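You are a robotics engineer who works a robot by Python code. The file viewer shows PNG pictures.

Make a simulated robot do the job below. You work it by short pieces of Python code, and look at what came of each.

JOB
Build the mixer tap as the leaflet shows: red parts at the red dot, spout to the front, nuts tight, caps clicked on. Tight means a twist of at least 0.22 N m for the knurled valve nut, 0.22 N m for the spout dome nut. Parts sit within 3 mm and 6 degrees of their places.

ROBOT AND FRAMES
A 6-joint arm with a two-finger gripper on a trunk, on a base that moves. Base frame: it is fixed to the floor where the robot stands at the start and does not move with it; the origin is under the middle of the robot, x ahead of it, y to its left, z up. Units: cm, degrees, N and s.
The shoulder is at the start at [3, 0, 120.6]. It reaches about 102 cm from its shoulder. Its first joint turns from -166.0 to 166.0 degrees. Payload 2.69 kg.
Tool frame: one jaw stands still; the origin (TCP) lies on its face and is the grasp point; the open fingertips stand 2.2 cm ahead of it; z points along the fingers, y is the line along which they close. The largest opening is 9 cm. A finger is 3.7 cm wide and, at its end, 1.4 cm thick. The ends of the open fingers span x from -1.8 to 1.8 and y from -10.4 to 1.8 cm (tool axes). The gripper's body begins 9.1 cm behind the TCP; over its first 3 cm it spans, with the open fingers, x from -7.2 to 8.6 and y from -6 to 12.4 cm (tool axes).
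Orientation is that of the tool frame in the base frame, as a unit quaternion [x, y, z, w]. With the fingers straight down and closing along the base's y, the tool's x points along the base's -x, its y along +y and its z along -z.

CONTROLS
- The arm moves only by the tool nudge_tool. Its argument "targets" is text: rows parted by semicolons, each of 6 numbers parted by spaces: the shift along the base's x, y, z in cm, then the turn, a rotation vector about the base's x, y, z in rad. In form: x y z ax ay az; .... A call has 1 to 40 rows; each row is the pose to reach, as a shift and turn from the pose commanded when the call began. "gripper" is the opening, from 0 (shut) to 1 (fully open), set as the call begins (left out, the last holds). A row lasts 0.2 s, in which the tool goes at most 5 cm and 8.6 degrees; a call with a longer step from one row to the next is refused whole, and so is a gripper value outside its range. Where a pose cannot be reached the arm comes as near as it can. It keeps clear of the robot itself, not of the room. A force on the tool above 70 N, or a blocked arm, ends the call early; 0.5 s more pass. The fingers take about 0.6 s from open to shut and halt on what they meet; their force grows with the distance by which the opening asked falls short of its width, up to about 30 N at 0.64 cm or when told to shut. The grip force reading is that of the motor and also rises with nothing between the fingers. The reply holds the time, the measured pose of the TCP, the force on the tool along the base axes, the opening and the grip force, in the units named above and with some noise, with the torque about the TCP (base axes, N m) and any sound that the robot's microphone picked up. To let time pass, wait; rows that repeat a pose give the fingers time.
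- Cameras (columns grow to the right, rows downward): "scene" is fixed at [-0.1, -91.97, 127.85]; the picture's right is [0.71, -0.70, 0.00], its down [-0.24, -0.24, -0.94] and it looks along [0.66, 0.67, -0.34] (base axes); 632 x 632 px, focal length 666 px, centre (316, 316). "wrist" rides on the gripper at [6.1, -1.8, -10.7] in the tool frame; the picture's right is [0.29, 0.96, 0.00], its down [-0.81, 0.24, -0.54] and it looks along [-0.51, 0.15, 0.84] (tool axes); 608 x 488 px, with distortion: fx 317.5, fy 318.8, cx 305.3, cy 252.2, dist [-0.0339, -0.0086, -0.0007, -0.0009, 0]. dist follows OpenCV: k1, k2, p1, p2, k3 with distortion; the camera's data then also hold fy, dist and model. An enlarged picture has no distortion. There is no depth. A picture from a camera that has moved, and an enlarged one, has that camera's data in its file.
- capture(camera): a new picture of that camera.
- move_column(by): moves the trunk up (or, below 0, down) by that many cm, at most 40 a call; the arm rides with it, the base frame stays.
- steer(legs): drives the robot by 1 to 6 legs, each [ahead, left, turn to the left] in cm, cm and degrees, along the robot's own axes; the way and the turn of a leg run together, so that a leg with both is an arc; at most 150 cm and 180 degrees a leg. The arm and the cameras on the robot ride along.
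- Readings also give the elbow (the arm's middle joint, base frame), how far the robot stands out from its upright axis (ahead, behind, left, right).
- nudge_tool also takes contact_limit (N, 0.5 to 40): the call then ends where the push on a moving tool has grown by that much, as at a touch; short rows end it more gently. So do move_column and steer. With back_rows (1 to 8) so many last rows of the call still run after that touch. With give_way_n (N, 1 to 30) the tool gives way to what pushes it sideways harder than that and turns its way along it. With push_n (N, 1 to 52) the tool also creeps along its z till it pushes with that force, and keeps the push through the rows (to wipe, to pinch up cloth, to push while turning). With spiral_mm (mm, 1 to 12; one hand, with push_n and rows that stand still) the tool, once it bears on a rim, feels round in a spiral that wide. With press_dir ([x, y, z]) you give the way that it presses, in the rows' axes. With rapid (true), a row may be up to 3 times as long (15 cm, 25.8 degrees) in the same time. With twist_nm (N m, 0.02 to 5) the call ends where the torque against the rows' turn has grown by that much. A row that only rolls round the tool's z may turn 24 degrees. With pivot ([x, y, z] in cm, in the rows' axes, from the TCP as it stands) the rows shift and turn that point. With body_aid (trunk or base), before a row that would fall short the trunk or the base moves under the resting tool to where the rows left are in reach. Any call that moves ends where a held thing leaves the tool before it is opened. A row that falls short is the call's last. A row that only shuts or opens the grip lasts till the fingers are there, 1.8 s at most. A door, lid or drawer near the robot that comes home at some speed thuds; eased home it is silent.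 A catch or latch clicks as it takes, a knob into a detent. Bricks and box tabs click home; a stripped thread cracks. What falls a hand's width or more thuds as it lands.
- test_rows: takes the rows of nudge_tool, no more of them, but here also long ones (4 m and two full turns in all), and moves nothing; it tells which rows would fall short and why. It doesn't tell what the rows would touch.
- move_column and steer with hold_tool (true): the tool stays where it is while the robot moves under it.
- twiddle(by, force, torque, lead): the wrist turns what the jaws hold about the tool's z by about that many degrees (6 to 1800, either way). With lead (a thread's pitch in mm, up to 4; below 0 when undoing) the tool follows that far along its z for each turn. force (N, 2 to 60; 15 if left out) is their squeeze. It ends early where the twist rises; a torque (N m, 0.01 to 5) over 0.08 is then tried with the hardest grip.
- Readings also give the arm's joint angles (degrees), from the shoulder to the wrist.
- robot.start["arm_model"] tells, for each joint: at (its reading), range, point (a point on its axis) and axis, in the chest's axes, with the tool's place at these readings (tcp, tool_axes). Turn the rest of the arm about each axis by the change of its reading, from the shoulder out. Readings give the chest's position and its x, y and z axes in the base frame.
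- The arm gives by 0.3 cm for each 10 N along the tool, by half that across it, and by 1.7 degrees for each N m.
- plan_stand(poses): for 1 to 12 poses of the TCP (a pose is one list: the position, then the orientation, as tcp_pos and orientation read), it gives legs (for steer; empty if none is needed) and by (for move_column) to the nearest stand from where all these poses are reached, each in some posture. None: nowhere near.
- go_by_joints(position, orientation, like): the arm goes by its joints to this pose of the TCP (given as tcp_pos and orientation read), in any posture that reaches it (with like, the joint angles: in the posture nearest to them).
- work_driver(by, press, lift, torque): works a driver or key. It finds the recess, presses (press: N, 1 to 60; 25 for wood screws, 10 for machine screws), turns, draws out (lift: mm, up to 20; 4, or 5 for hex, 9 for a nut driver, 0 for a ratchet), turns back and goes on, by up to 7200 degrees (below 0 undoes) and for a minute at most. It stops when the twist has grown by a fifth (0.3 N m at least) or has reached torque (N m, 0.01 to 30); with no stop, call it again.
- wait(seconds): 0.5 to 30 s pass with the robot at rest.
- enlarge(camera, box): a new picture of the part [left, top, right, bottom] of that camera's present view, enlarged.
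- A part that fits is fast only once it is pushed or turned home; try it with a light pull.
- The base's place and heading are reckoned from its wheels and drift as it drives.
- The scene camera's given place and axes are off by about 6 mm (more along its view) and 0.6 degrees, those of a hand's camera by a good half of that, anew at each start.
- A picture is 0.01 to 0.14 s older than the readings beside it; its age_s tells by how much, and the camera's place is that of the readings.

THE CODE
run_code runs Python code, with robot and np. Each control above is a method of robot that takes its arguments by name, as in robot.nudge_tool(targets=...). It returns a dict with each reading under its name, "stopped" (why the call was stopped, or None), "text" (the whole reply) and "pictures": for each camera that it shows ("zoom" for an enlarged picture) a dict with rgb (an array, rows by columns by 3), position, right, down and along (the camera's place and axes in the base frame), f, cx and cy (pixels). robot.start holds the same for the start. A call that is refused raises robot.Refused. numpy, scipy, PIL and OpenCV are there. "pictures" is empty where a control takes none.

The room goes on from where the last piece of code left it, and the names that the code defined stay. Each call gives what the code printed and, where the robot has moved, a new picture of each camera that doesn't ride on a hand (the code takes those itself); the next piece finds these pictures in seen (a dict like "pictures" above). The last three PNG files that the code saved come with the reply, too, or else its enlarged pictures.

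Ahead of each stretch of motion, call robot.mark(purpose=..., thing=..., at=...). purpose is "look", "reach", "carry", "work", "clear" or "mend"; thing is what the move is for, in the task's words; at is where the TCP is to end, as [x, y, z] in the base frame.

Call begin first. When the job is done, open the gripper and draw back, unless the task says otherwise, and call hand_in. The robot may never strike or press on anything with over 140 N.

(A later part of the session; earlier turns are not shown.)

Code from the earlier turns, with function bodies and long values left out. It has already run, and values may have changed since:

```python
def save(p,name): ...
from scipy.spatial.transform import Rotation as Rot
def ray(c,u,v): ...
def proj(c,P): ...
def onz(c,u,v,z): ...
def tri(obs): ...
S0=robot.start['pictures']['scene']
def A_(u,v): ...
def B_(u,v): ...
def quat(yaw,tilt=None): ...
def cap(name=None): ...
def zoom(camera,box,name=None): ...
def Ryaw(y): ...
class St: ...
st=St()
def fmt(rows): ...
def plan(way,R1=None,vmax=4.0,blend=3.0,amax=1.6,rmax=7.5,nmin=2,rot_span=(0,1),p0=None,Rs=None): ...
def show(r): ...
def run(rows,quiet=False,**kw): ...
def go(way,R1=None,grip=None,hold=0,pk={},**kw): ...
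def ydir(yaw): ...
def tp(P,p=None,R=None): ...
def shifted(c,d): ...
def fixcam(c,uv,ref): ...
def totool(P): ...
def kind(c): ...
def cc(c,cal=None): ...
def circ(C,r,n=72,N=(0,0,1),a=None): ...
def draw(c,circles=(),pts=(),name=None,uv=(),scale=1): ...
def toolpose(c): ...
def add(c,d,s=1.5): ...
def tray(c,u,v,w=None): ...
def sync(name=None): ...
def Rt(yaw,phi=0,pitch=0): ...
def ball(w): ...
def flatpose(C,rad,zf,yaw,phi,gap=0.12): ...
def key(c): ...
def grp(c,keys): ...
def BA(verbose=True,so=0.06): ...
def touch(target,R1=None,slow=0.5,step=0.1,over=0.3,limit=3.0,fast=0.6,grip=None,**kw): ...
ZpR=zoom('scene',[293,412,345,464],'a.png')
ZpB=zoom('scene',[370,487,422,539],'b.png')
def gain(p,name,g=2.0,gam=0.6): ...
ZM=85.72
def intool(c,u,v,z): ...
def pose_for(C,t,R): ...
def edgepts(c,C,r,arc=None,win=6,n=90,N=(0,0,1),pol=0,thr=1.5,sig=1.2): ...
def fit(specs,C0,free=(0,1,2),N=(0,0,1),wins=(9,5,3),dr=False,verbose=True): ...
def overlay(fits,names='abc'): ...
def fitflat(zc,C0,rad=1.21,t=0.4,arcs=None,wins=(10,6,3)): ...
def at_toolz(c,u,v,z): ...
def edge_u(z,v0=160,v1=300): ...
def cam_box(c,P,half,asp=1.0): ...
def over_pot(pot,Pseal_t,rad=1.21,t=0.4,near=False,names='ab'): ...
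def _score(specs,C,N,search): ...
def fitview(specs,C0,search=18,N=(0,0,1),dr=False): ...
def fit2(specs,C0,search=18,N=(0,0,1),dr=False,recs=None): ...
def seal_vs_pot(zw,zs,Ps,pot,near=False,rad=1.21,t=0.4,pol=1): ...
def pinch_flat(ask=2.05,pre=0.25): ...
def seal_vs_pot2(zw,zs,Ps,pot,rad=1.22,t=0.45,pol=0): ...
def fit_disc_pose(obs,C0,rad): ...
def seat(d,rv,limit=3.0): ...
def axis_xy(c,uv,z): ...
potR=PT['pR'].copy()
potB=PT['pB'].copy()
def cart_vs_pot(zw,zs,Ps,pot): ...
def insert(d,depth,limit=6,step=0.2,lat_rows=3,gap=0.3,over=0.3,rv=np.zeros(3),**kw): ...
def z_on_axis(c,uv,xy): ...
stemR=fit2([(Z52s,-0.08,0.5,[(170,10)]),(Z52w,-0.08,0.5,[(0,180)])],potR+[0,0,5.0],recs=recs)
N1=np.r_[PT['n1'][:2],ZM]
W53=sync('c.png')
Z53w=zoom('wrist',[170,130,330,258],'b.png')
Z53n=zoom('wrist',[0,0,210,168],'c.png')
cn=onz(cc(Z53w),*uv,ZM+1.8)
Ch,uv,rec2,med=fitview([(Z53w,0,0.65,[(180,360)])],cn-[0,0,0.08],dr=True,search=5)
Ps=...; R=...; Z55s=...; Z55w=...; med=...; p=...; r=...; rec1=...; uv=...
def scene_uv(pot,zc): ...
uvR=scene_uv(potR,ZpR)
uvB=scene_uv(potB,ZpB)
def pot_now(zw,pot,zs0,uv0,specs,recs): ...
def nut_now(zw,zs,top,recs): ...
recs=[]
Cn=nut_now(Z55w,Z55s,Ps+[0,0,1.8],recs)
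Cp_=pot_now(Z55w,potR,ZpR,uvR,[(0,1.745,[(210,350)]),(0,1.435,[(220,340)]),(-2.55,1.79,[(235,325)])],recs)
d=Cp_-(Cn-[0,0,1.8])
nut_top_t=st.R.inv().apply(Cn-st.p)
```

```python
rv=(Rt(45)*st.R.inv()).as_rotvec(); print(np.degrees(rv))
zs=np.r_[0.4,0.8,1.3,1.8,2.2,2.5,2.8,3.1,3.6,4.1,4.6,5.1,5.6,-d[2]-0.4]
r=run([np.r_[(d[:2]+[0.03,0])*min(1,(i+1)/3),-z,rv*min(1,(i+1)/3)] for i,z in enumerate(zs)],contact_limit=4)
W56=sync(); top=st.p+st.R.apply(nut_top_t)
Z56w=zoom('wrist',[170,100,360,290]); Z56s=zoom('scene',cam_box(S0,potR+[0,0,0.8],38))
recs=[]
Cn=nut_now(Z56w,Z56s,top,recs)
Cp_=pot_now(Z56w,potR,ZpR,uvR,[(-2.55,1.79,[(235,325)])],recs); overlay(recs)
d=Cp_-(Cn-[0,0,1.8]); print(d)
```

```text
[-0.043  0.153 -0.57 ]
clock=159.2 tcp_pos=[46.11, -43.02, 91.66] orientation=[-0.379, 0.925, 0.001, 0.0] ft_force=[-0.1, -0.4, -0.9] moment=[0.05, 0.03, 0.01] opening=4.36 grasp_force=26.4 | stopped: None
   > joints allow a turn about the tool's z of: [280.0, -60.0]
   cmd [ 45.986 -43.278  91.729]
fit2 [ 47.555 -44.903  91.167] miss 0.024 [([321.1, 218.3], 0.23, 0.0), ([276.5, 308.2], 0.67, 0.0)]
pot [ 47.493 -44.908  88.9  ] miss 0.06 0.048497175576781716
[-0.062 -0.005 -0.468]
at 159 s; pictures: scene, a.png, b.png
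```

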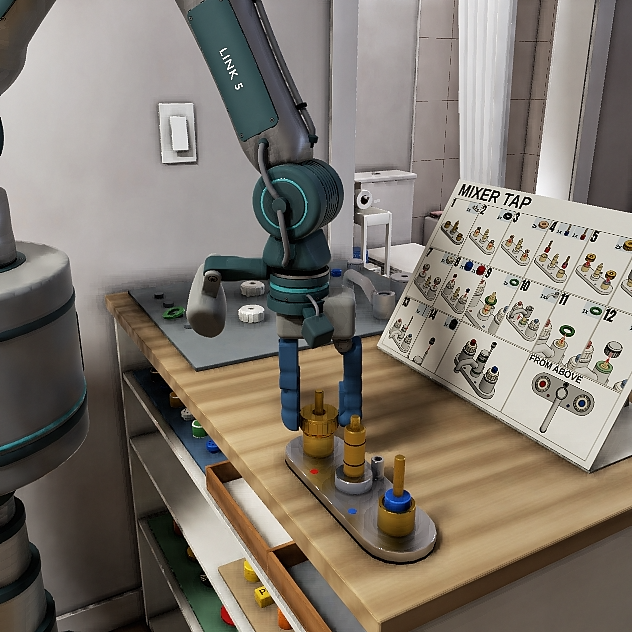

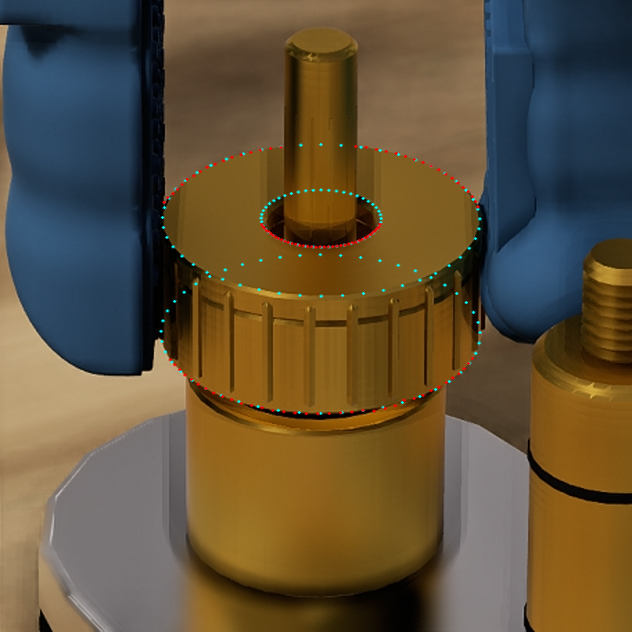

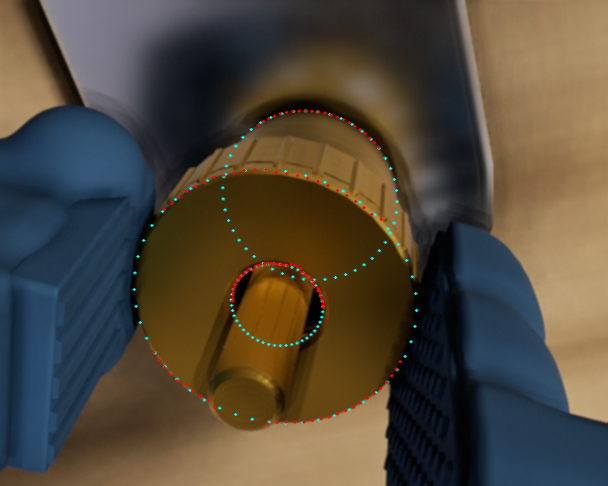

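```python
robot.mark(purpose='work',thing='first knurled valve nut',at=[float(st.p[0]),float(st.p[1]),90.6])
zr=st.last['tcp_pos'][2]; dz0=d[2]
r=run([np.r_[d[:2]+[-0.02,0.02],-z,0,0,0] for z in np.arange(0.12,1.6,0.12)],contact_limit=6); print('past the rim',zr-r['tcp_pos'][2]+dz0)
W57=sync(); Z57s=zoom('scene',cam_box(S0,potR+[0,0,0.8],38),'a.png')
def nut_height(zs,pot,guess=1.4):
    _,uv,rec,m=fitview([(zs,0,2.17,[(200,250),(290,340)]),(zs,0,0.82,[(20,160)]),(zs,-1.76,2.2,[(30,150)])],pot+[0,0,guess],search=35)
    rim=z_on_axis(ZpR if pot[1]>-50 else ZpB,uvR if pot[1]>-50 else uvB,pot)
    P=z_on_axis(zs,uv,pot); print('nut top over rim',P-rim,m); return rec
rec=nut_height(Z57s,potR); overlay([rec])
```

```text
clock=160.9 tcp_pos=[46.09, -42.96, 91.17] orientation=[-0.379, 0.925, 0.002, 0.0] ft_force=[-0.1, 0.0, -2.3] moment=[-0.01, 0.03, -0.01] opening=4.36 grasp_force=26.4 | stopped: stopped in row 6: the force on the tool changed by as much as was asked; the commanded pose now lies on the row's line, as far along as the tool got
   > joints allow a turn about the tool's z of: [280.0, -60.0]
   > stopped in row 6: the force on the tool changed by as much as was asked; the commanded pose now lies on the row's line, as far along as the tool got
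   cmd [ 46.09 -42.96  91.17]
past the rim 0.022485154419669584
nut top over rim [ 0.007 -0.007  1.649] 0.26871644348519463
at 161 s; pictures: scene, a.png
```

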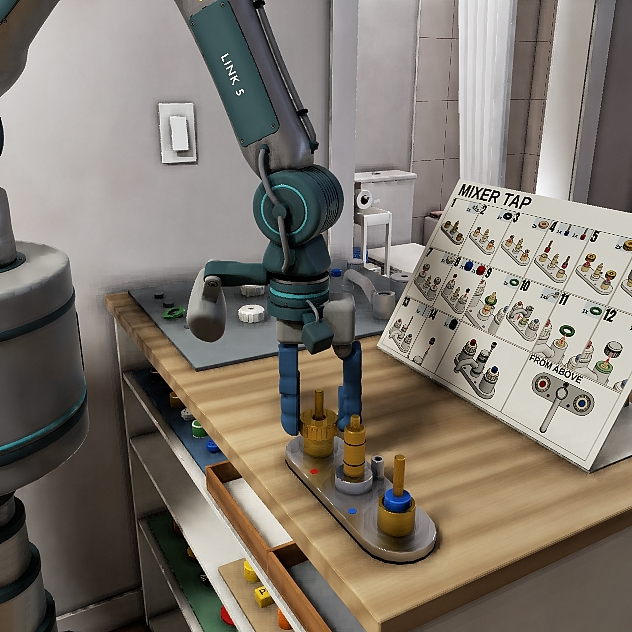

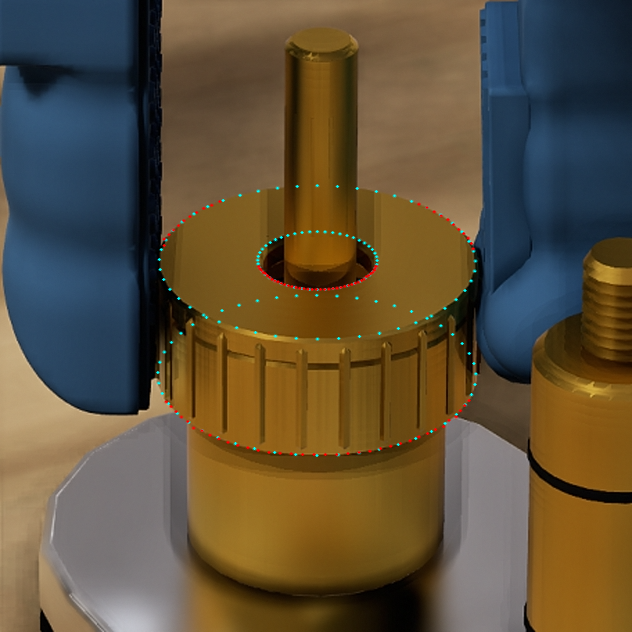

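```python
print(st.last['tcp_pos'],st.last['joint angles'])
def yaw_of(q): 
    y=Rot.from_quat(q).apply([0,1,0]); return np.degrees(np.arctan2(-y[0],y[1]))
r=robot.twiddle(by=15,force=12,lead=2.0); st.last=r; show(r); print(r['joint angles'],yaw_of(r['orientation']))
W58=sync(); Z58s=zoom('scene',cam_box(S0,potR+[0,0,0.8],38),'a.png'); Z58w=zoom('wrist',[150,100,360,290],'b.png')
rec=nut_height(Z58s,potR)
```

```text
[46.09, -42.96, 91.17] [66.5, 43.1, 0.0, 112.1, 0.2, 24.9, -111.1]
clock=165.3 tcp_pos=[46.07, -42.8, 91.35] orientation=[-0.255, 0.967, 0.002, 0.001] ft_force=[-3.9, 2.7, 0.2] moment=[0.02, 0.04, -0.01] opening=6.66 grasp_force=0.1 | stopped: None
   > mean force: [-1.13, 3.87, -0.65]
   > fingers rolled: 15.0
   > strokes: 1
[66.3, 43.1, 0.0, 112.1, 0.0, 25.0, -95.9] 29.545732028098342
nut top over rim [-0.05   0.051  1.61 ] 0.25586386292202923
at 165 s; pictures: scene, a.png, b.png
```

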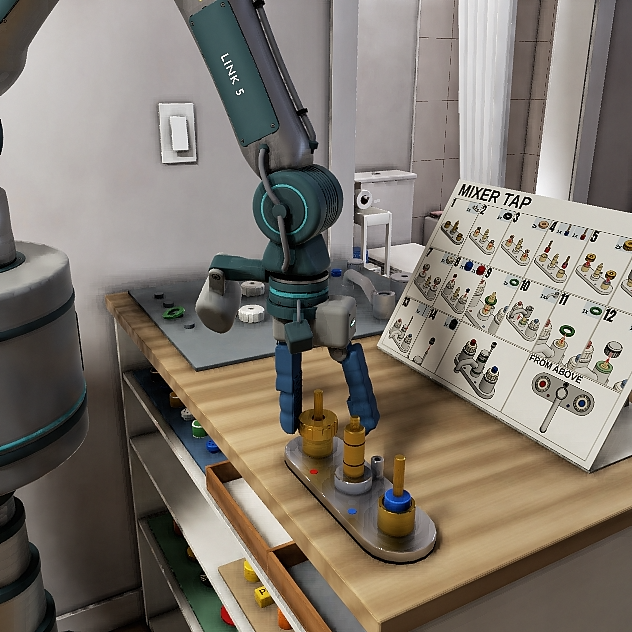

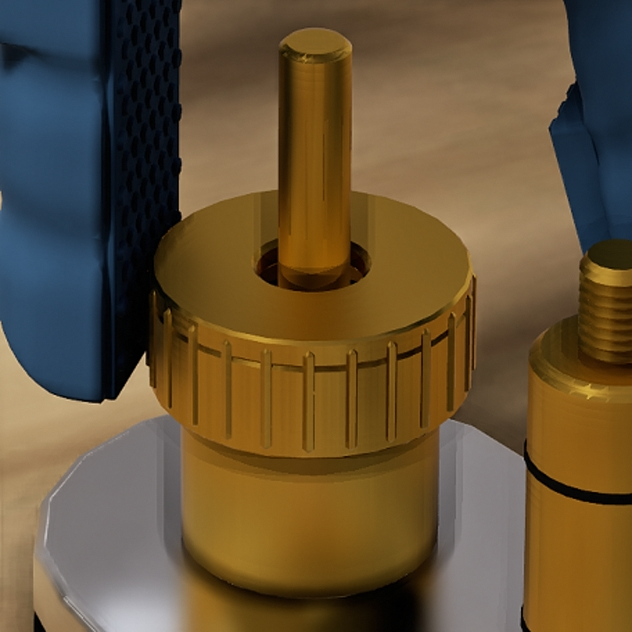

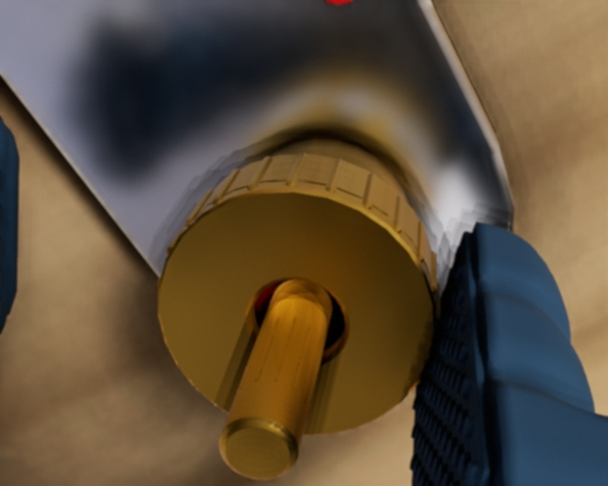

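```python
def nut_in_tool(guess,z):
    zw=zoom('wrist',[160,140,350,310]); p,R=toolpose(zw)
    _,uv,rec,m=fitview([(zw,0,2.19,[(20,75),(130,170),(215,325)])],p+R.apply(guess),search=25)
    return at_toolz(zw,*uv,z),rec,m
t,rec,m=nut_in_tool([-0.45,-2.23,0.8],0.8); print(t,m); overlay([rec],'c')
e=st.R.apply([0,1,0])
r=run([np.r_[e*0.1+[0,0,-0.1],0,0,0]]*2,gripper=5.0/9)
r=run([[0,0,0,0,0,0]]*2,gripper=4.1/9)
W59=sync(); t,rec,m=nut_in_tool([t[0],-2.23,0.7],0.7); print(t,m); overlay([rec],'b')
def turn(deg,t,step=8,lead=0.2,**kw):
    """clockwise (deg>0) about the upright axis through tool point t"""
    n=int(np.ceil(abs(deg)/step)); piv=st.R.apply(t); piv[2]=0
    rows=[[0,0,-lead*deg/360*i/n,0,0,-np.radians(deg)*i/n] for i in range(1,n+1)]
    y0=yaw_of(st.last['orientation']); r=robot.nudge_tool(targets=fmt(rows),pivot=[float(x) for x in piv],**kw); st.last=r; show(r)
    sync(); F=np.array(r['ft_force']); a=st.R.apply(t)/100
    Mz=r['moment'][2]-(a[0]*F[1]-a[1]*F[0]); print('   yaw',round(y0,1),'->',round(yaw_of(r['orientation']),1),'j7',r['joint angles'][6],'twist about the axis',round(Mz,3)); return r
r=turn(88,[t[0],-2.22,0],give_way_n=3,twist_nm=0.25)
Z60s=zoom('scene',cam_box(S0,potR+[0,0,0.8],38),'a.png')
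```

```text
[-0.313 -2.309  0.8  ] 1.226000644587999
clock=166.0 tcp_pos=[46.08, -42.79, 91.33] orientation=[-0.255, 0.967, 0.0, 0.001] ft_force=[-0.5, 1.4, 0.5] moment=[0.05, 0.0, -0.02] opening=5.06 grasp_force=0.0 | stopped: None
   > joints allow a turn about the tool's z of: [270.0, -70.0]
   cmd [ 46.162 -42.897  91.156]
clock=167.0 tcp_pos=[46.08, -42.8, 91.32] orientation=[-0.255, 0.967, 0.001, 0.0] ft_force=[-0.7, 0.9, 1.7] moment=[0.0, -0.06, 0.03] opening=4.43 grasp_force=11.0 | stopped: None
   > mean force: [-1.02, 1.36, 1.01]
   > joints allow a turn about the tool's z of: [270.0, -70.0]
   cmd [ 46.162 -42.897  91.156]
[-0.263 -2.282  0.7  ] 0.7337405815262908
clock=169.7 tcp_pos=[49.28, -43.39, 91.13] orientation=[0.497, 0.868, -0.002, 0.002] ft_force=[3.5, -1.9, 0.4] moment=[-0.02, -0.05, 0.09] opening=4.43 grasp_force=11.8 | stopped: None
   > joints allow a turn about the tool's z of: [170.0, -170.0]
   yaw 29.5 -> -59.6 j7 -3.7 twist about the axis 0.009
at 170 s; pictures: scene, c.png, b.png, a.png
```

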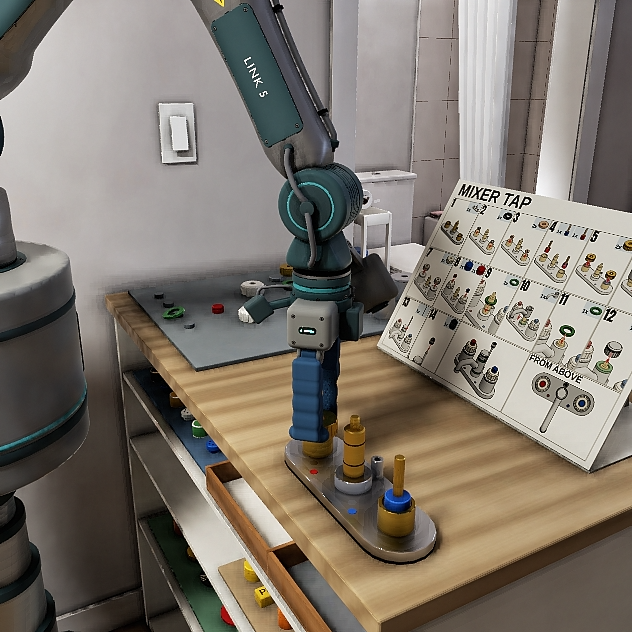

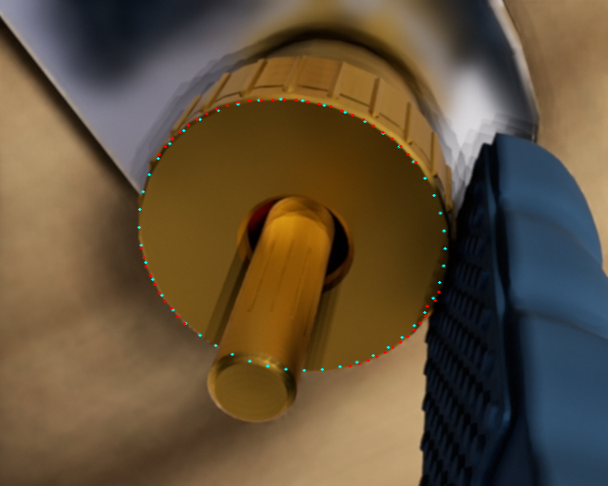

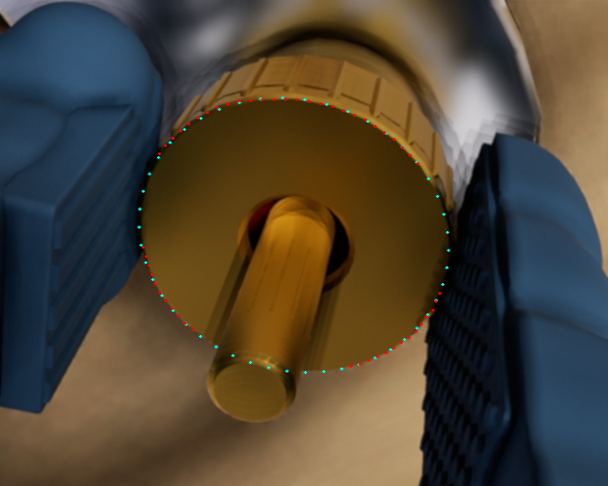

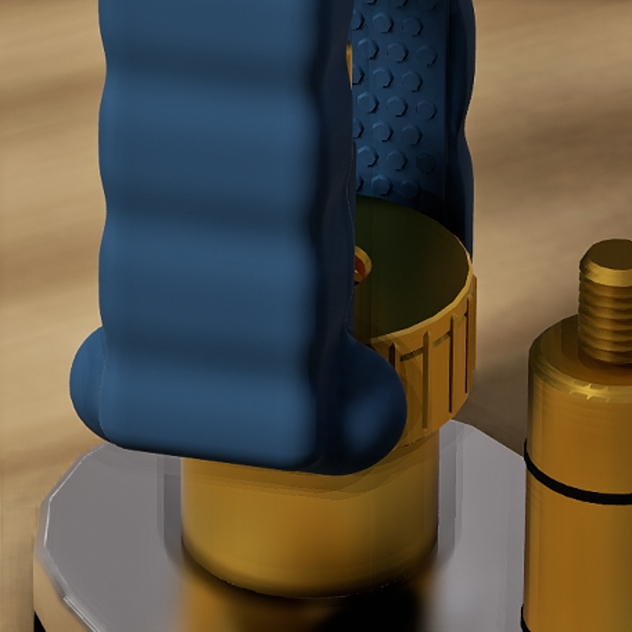

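```python
r=turn(160,[t[0],-2.22,0],step=8.4,give_way_n=3,twist_nm=0.25)
Z61s=zoom('scene',cam_box(S0,potR+[0,0,0.8],38)); rec=nut_height(Z61s,potR); overlay([rec])
```

```text
clock=174.2 tcp_pos=[46.15, -46.62, 91.11] orientation=[0.941, -0.337, -0.001, -0.001] ft_force=[-2.4, 1.5, 2.7] moment=[0.02, -0.01, 0.08] opening=4.43 grasp_force=11.3 | stopped: None
   > joints allow a turn about the tool's z of: [20.0, -320.0]
   yaw -59.6 -> 140.6 j7 151.4 twist about the axis 0.017
nut top over rim [-0.052  0.052  1.518] 1.1902642568531467
at 174 s; pictures: scene, a.png
```

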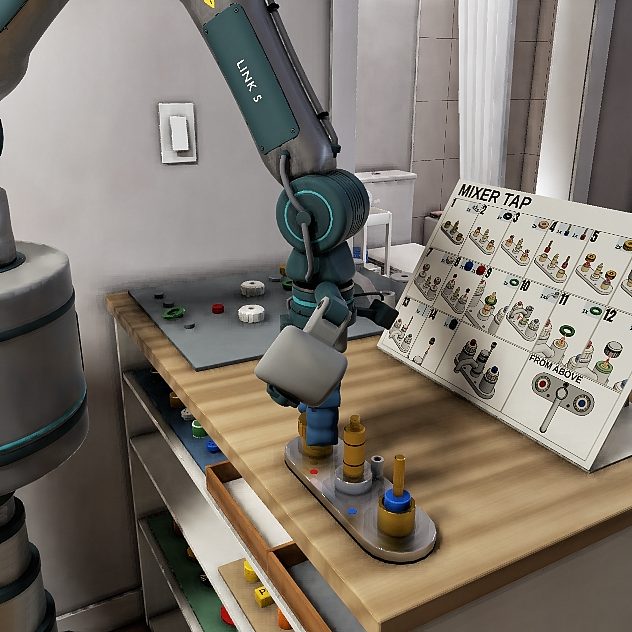

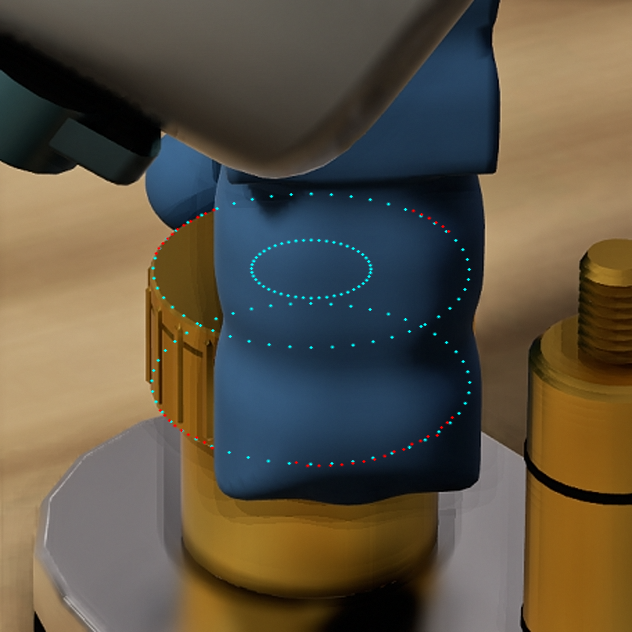

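```python
def back(deg,t,gap=0.35,step=16,open_to=5.15,dz=0.0,xfix=0.0,rad=2.22,fix=np.zeros(3)):
    """open, swing anticlockwise round the thing (axis at tool point t), end with the fixed pad at it again"""
    e=st.R.apply([0,1,0]); e[2]=0; ex=st.R.apply([1,0,0]); ex[2]=0
    tt=np.array([t[0]-xfix,-rad-gap,0]); piv=st.R.apply(tt); piv[2]=0
    c=st.R.apply([t[0],t[1],0])-st.R.apply(tt); c[2]=0; c=c+fix
    n=int(np.ceil(deg/step))+2; w=np.r_[0.33,0.67,np.ones(n-4),0.67,0.33]; a=np.radians(deg)*np.cumsum(w)/w.sum()
    e1=Rot.from_euler('z',deg,degrees=True).apply(e)
    rows=[np.r_[c*0.7,0,0,0]]+[np.r_[c+[0,0,dz*ai/a[-1]],0,0,ai] for ai in a]+[np.r_[c+[0,0,dz]-e1*(gap-0.05),0,0,a[-1]]]
    try: r=robot.nudge_tool(targets=fmt(rows),pivot=[float(x) for x in piv],gripper=open_to/9)
    except robot.Refused as ex_:
        print('refused',ex_); r=robot.nudge_tool(targets=fmt(rows),pivot=[float(x) for x in piv],gripper=open_to/9,rapid=True)
    st.last=r; show(r); sync(); print('   j7',r['joint angles'][6]); return r
t,rec,m=nut_in_tool([t[0],-2.23,0.7],0.65); print(t,m)
r=back(305,[t[0],-2.22],xfix=t[0],dz=0.03)
t,rec,m=nut_in_tool([0,-2.27,0.7],0.65); print(t,m); overlay([rec],'b')
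Z62s=zoom('scene',cam_box(S0,potR+[0,0,0.8],38)); rec=nut_height(Z62s,potR); overlay([rec])
```

```text
[-0.298 -2.258  0.65 ] 1.0926879161593683
refused row 3 steps farther than a row can; nothing moved
clock=179.4 tcp_pos=[45.12, -44.46, 91.12] orientation=[-0.68, 0.734, 0.001, 0.003] ft_force=[0.6, -0.9, -1.2] moment=[-0.04, 0.03, 0.01] opening=5.2 grasp_force=0.1 | stopped: None
   > joints allow a turn about the tool's z of: [320.0, -20.0]
   j7 -154.4
[-0.072 -2.38   0.65 ] 0.7639189848843728
nut top over rim [-0.052  0.052  1.511] 0.24204352314053773
at 179 s; pictures: scene, b.png, a.png
```

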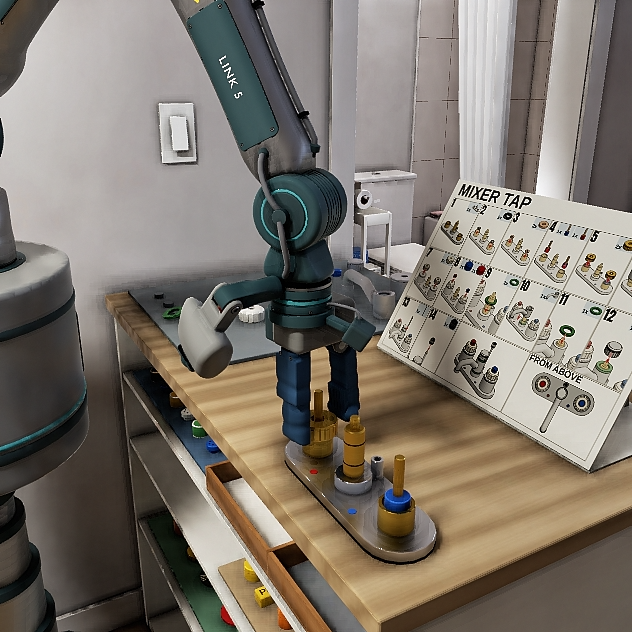

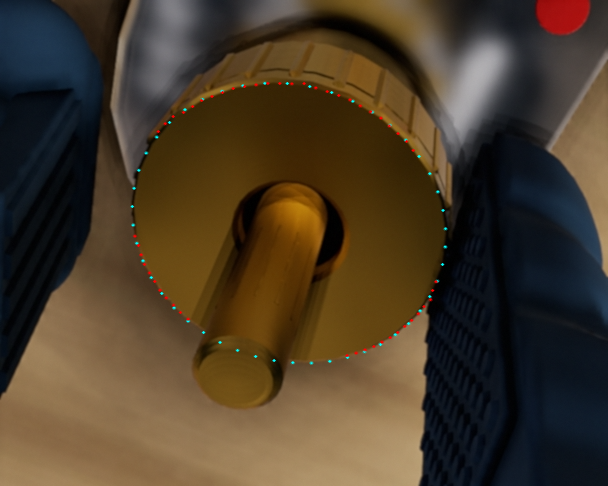

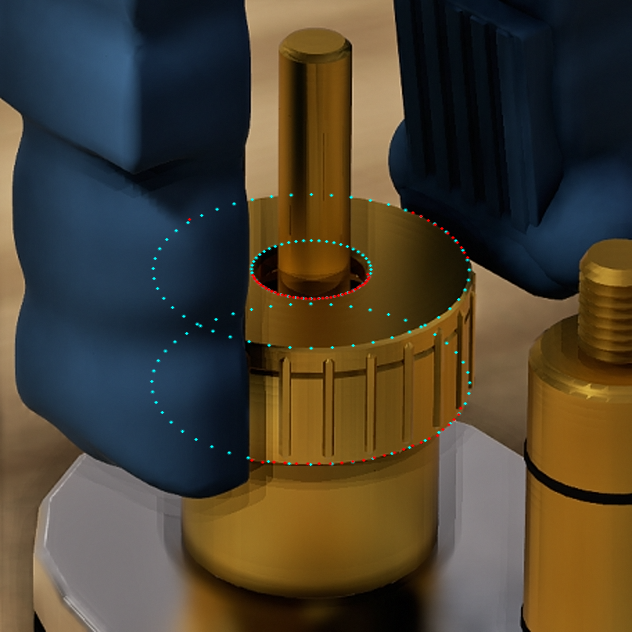

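```python
def regrip(t,ask=4.1,contact=-2.27):
    e=st.R.apply([0,1,0]); e[2]=0; s=e*(t[1]-contact)
    if abs(t[1]-contact)>0.06: run([np.r_[s,0,0,0]],quiet=True)
    r=run([[0,0,0,0,0,0]]*2,gripper=ask/9); sync(); return r
r=regrip(t)
t,rec,m=nut_in_tool([t[0],-2.27,0.7],0.65); print(t,m)
r=turn(305,[t[0],-2.22,0],step=8.4,lead=0.15,give_way_n=3,twist_nm=0.22)
Z63s=zoom('scene',cam_box(S0,potR+[0,0,0.8],38)); rec=nut_height(Z63s,potR); overlay([rec])
```

```text
clock=180.5 tcp_pos=[45.08, -44.36, 91.04] orientation=[-0.679, 0.734, 0.001, 0.002] ft_force=[-1.1, 0.9, 1.3] moment=[-0.03, -0.04, -0.05] opening=4.36 grasp_force=11.7 | stopped: None
   > mean force: [-0.49, 0.32, 0.7]
   > joints allow a turn about the tool's z of: [320.0, -20.0]
   cmd [ 45.229 -44.519  91.067]
[-0.012 -2.261  0.65 ] 0.9523183821218651
clock=189.3 tcp_pos=[45.92, -46.35, 90.99] orientation=[0.941, -0.338, -0.001, 0.0] ft_force=[-1.2, 0.3, 0.7] moment=[0.02, -0.05, 0.02] opening=4.36 grasp_force=11.6 | stopped: None
   > joints allow a turn about the tool's z of: [20.0, -320.0]
   yaw 85.5 -> 140.5 j7 151.6 twist about the axis -0.005
nut top over rim [-0.041  0.041  1.364] 1.7116541626237174
at 189 s; pictures: scene, a.png
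```

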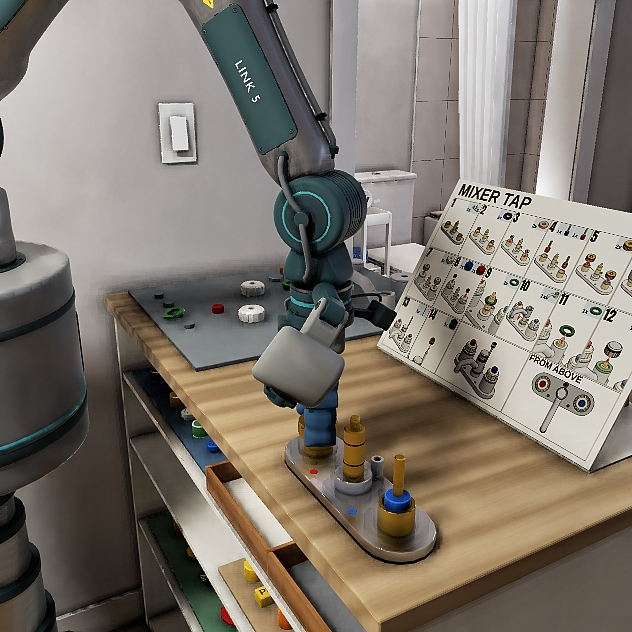

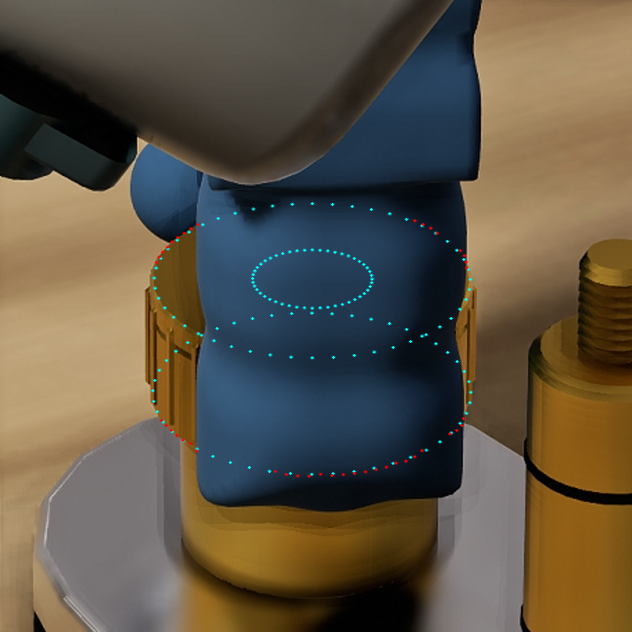

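```python
def back(deg,t,gap=0.35,step=16,open_to=5.15,dz=0.0,xfix=0.0,rad=2.22,fix=np.zeros(3),endgap=-0.02):
    e=st.R.apply([0,1,0]); e[2]=0
    tt=np.array([t[0]-xfix,-rad-gap,0]); piv=st.R.apply(tt); piv[2]=0
    c=st.R.apply([t[0],t[1],0])-st.R.apply(tt); c[2]=0; c=c+fix
    n=int(np.ceil(deg/step))+2; w=np.r_[0.33,0.67,np.ones(n-4),0.67,0.33]; a=np.radians(deg)*np.cumsum(w)/w.sum()
    e1=Rot.from_euler('z',deg,degrees=True).apply(e)
    rows=[np.r_[c*0.7,0,0,0]]+[np.r_[c+[0,0,dz*ai/a[-1]],0,0,ai] for ai in a]+[np.r_[c+[0,0,dz]-e1*(gap-endgap),0,0,a[-1]]]
    r=robot.nudge_tool(targets=fmt(rows),pivot=[float(x) for x in piv],gripper=open_to/9,rapid=True)
    st.last=r; show(r); sync(); print('   j7',r['joint angles'][6]); return r
def stroke(pot,deg=305,dz=-0.03):
    t,rec,m=nut_in_tool([0,-2.26,0.65],0.65)
    r=back(deg,[t[0],-2.22],xfix=t[0],dz=dz)
    t,rec,m=nut_in_tool([0,-2.3,0.65],0.65); print(t,m)
    nut_height(zoom('scene',cam_box(S0,pot+[0,0,0.8],38),'b.png'),pot,1.2)
    r=regrip(t)
    t,rec,m=nut_in_tool([t[0],-2.27,0.65],0.65); print(t,m)
    r=turn(deg,[t[0],-2.22,0],step=8.4,lead=0.15,give_way_n=3,twist_nm=0.22)
    zoom('scene',cam_box(S0,pot+[0,0,0.8],38),'a.png'); return r,t
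r,t=stroke(potR)
```

```text
clock=194.4 tcp_pos=[45.23, -44.45, 90.99] orientation=[-0.681, 0.733, 0.004, 0.002] ft_force=[-0.2, 0.9, 0.0] moment=[-0.04, 0.01, 0.01] opening=5.16 grasp_force=0.0 | stopped: None
   > joints allow a turn about the tool's z of: [320.0, -20.0]
   j7 -153.9
[ 0.097 -2.249  0.65 ] 1.4524319576619793
nut top over rim [-0.051  0.051  1.385] 0.1873661317766575
clock=195.5 tcp_pos=[45.24, -44.46, 90.97] orientation=[-0.68, 0.733, 0.0, 0.001] ft_force=[-0.6, 1.6, 1.7] moment=[0.0, -0.05, 0.05] opening=4.33 grasp_force=9.6 | stopped: None
   > mean force: [-0.6, 0.31, 0.5]
   > joints allow a turn about the tool's z of: [320.0, -20.0]
   cmd [ 45.254 -44.614  90.981]
[ 0.114 -2.238  0.65 ] 0.5096674489231013
clock=203.4 tcp_pos=[45.83, -46.24, 90.84] orientation=[0.935, -0.355, 0.002, 0.002] ft_force=[1.1, 0.7, -0.6] moment=[-0.01, 0.0, 0.02] opening=4.3 grasp_force=7.5 | stopped: None
   > joints allow a turn about the tool's z of: [20.0, -320.0]
   yaw 85.7 -> 138.4 j7 153.5 twist about the axis 0.027
at 203 s; pictures: scene, b.png, a.png
```

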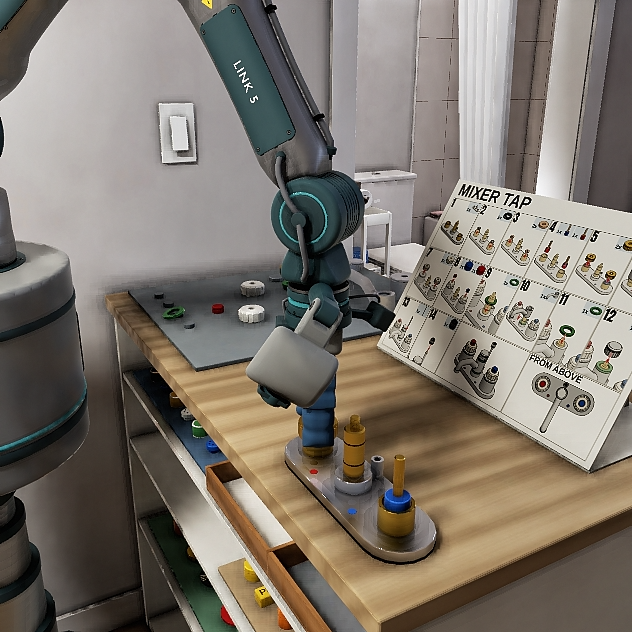

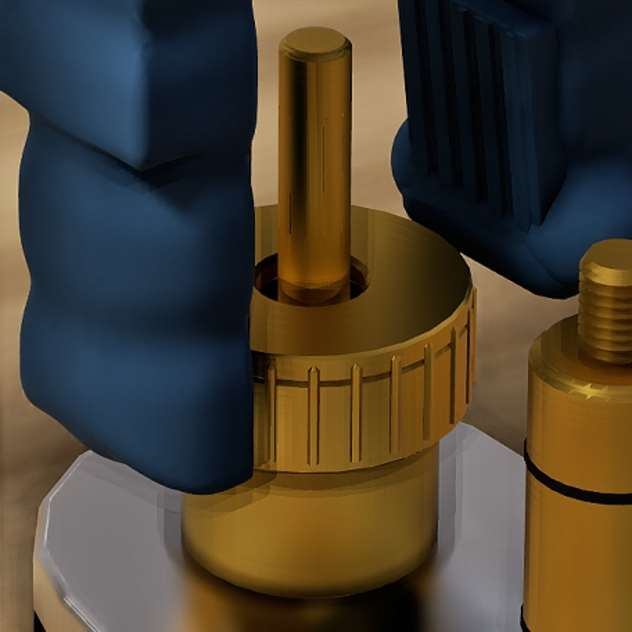

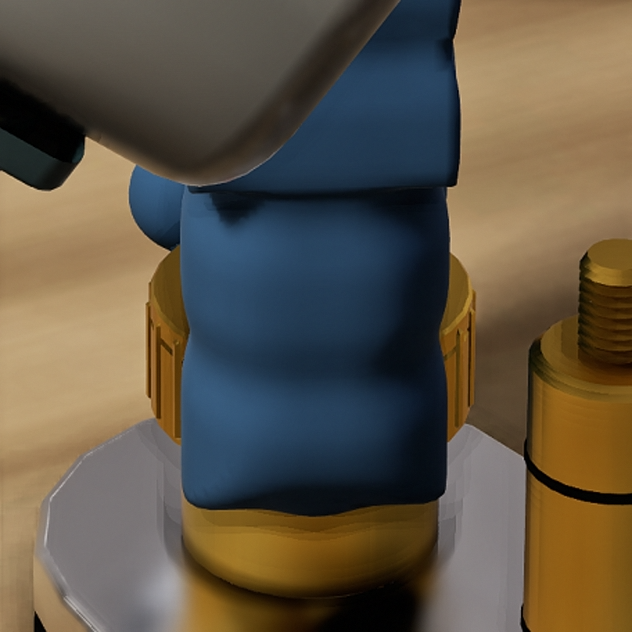

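```python
t,rec,m=nut_in_tool([0,-2.26,0.65],0.65); print(t)
r=back(305,[t[0],-2.22],xfix=t[0],dz=-0.03)
t,rec,m=nut_in_tool([0,-2.3,0.65],0.65); print(t,m); overlay([rec],'a')
rec=nut_height(zoom('scene',cam_box(S0,potR+[0,0,0.8],38),'b.png'),potR,1.2)
```

```text
[ 0.083 -2.184  0.65 ]
clock=208.4 tcp_pos=[45.15, -44.48, 90.92] orientation=[-0.668, 0.744, 0.002, 0.001] ft_force=[0.2, 0.5, 0.0] moment=[-0.02, -0.01, -0.01] opening=5.21 grasp_force=0.0 | stopped: None
   > joints allow a turn about the tool's z of: [320.0, -20.0]
   j7 -152.0
[ 0.077 -2.298  0.65 ] 0.5116045301778469
nut top over rim [-0.049  0.05   1.257] 0.25614854984118873
at 208 s; pictures: scene, a.png, b.png
```

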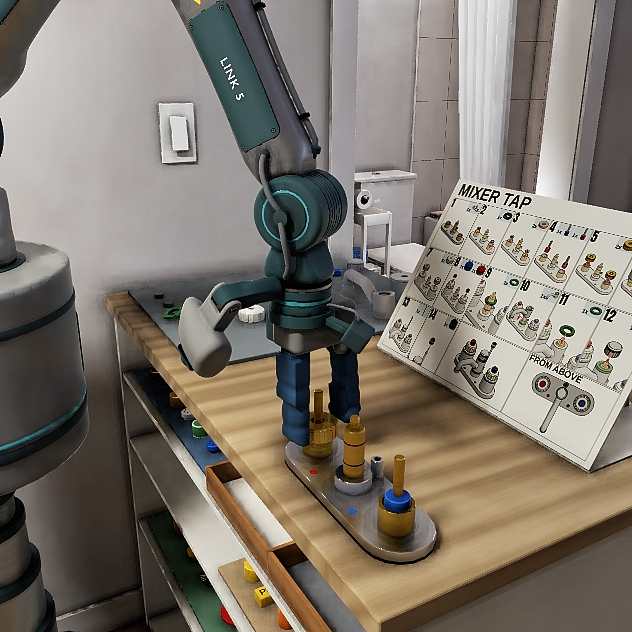

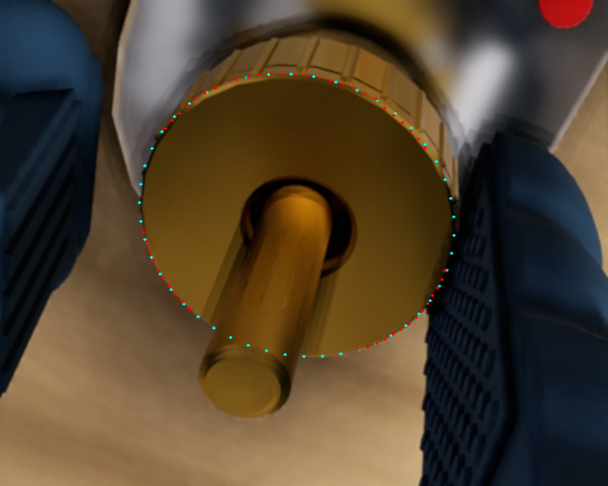

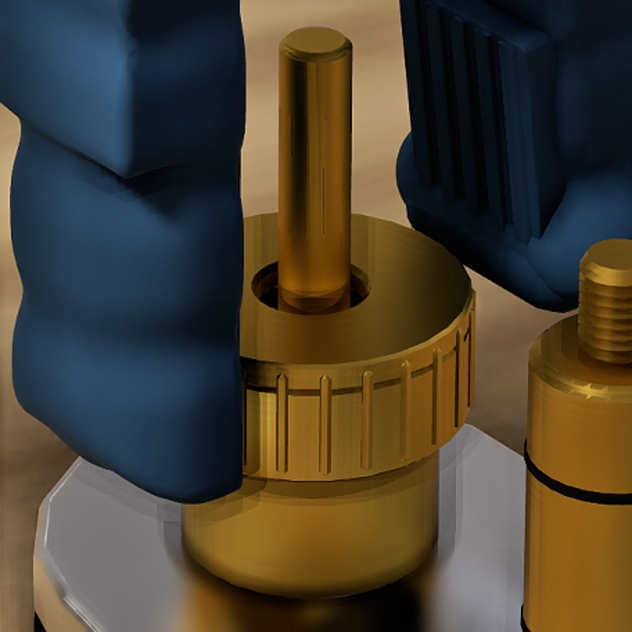

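```python
r=regrip(t,ask=4.03)
t,rec,m=nut_in_tool([t[0],-2.27,0.65],0.65); print(t,m)
r=turn(305,[t[0],-2.22,0],step=8.4,lead=0.15,give_way_n=3,twist_nm=0.2)
zz=zoom('scene',cam_box(S0,potR+[0,0,0.8],38),'a.png')
```

```text
clock=209.7 tcp_pos=[45.2, -44.49, 90.88] orientation=[-0.668, 0.744, 0.0, -0.002] ft_force=[2.0, -2.0, 0.8] moment=[-0.02, 0.02, -0.02] opening=4.32 grasp_force=11.9 | stopped: None
   > mean force: [1.08, -0.22, -0.06]
   > joints allow a turn about the tool's z of: [320.0, -20.0]
   cmd [ 45.174 -44.41   90.949]
[ 0.039 -2.231  0.65 ] 0.5657054248121843
clock=216.2 tcp_pos=[48.66, -46.44, 90.87] orientation=[0.938, 0.348, 0.002, -0.002] ft_force=[-1.1, 0.1, -0.5] moment=[-0.05, 0.02, 0.0] opening=4.29 grasp_force=10.7 | stopped: stopped in row 29: the torque grew by the amount asked; the commanded pose is now the measured one
   > joints allow a turn about the tool's z of: [100.0, -240.0]
   > stopped in row 29: the torque grew by the amount asked; the commanded pose is now the measured one
   yaw 83.8 -> -139.3 j7 73.5 twist about the axis -0.017
at 216 s; pictures: scene, a.png
```

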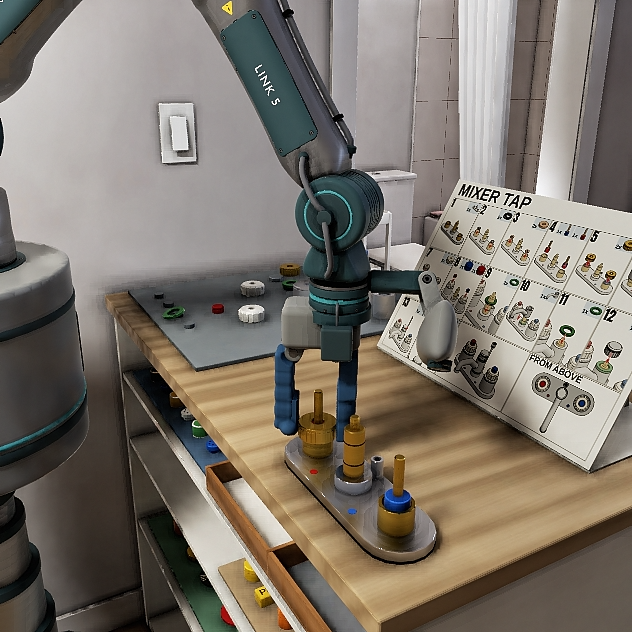

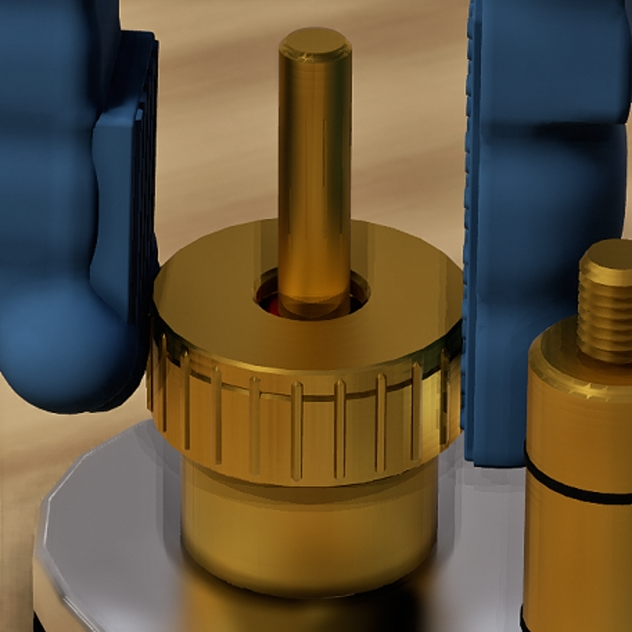

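```python
rec=nut_height(zoom('scene',cam_box(S0,potR+[0,0,0.8],38)),potR,1.2)
r=run([[0,0,0,0,0,0]]*2,gripper=3.6/9); sync()
t,rec,m=nut_in_tool([t[0],-2.2,0.65],0.65); print(t,m)
def meanF(r):
    return np.array(r['mean force']) if 'mean force' in r else np.array(r['ft_force'])
def tighten(t,goal=0.30,step=1.5,nmax=14,pot=None):
    tot=0
    for i in range(nmax):
        piv=st.R.apply(t); piv[2]=0; a=np.radians(step)
        r=robot.nudge_tool(targets=fmt([[0,0,0,0,0,-a]]),pivot=[float(x) for x in piv]); st.last=r; tot+=step
        st.R=Rot.from_euler('z',-step,degrees=True)*st.R
        F=np.array(r['ft_force']); ar=st.R.apply(t)/100; Mz=r['moment'][2]-(ar[0]*F[1]-ar[1]*F[0])
        extra=[l for l in r['text'].split('\n') if 'sound' in l or 'heard' in l]
        print(tot,'yaw',round(yaw_of(r['orientation']),1),'F',F,'M',r['moment'],'twist',round(Mz,3),r['opening'],r['grasp_force'],extra)
        if Mz>=goal: break
    return r
print(st.last.keys())
r=tighten([t[0],-2.2,0])
sync(); zz=zoom('scene',cam_box(S0,potR+[0,0,0.8],38),'a.png')
```

```text
nut top over rim [-0.056  0.056  1.164] 0.2617728507235414
clock=217.0 tcp_pos=[48.66, -46.43, 90.87] orientation=[0.938, 0.348, 0.002, -0.002] ft_force=[-2.4, 0.2, -1.3] moment=[-0.02, 0.0, 0.02] opening=4.24 grasp_force=28.7 | stopped: None
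   > mean force: [-1.67, 0.89, 0.2]
   > joints allow a turn about the tool's z of: [100.0, -240.0]
   cmd [ 48.685 -46.368  90.819]
[ 0.079 -2.206  0.65 ] 1.1619326954594922
dict_keys(['stopped', 'text', 'clock', 'tcp_pos', 'orientation', 'ft_force', 'mean force', 'moment', 'opening', 'grasp_force', 'joint angles', 'elbow', "joints allow a turn about the tool's z of", 'trunk travel left (down, up)', 'robot x, y, heading', 'stands out', 'chest position', 'chest axes', 'pictures'])
1.5 yaw -139.9 F [-2.9  1.1  0.5] M [-0.05, -0.08, 0.35] twist 0.314 4.24 29.1 []
at 218 s; pictures: scene, a.png
```

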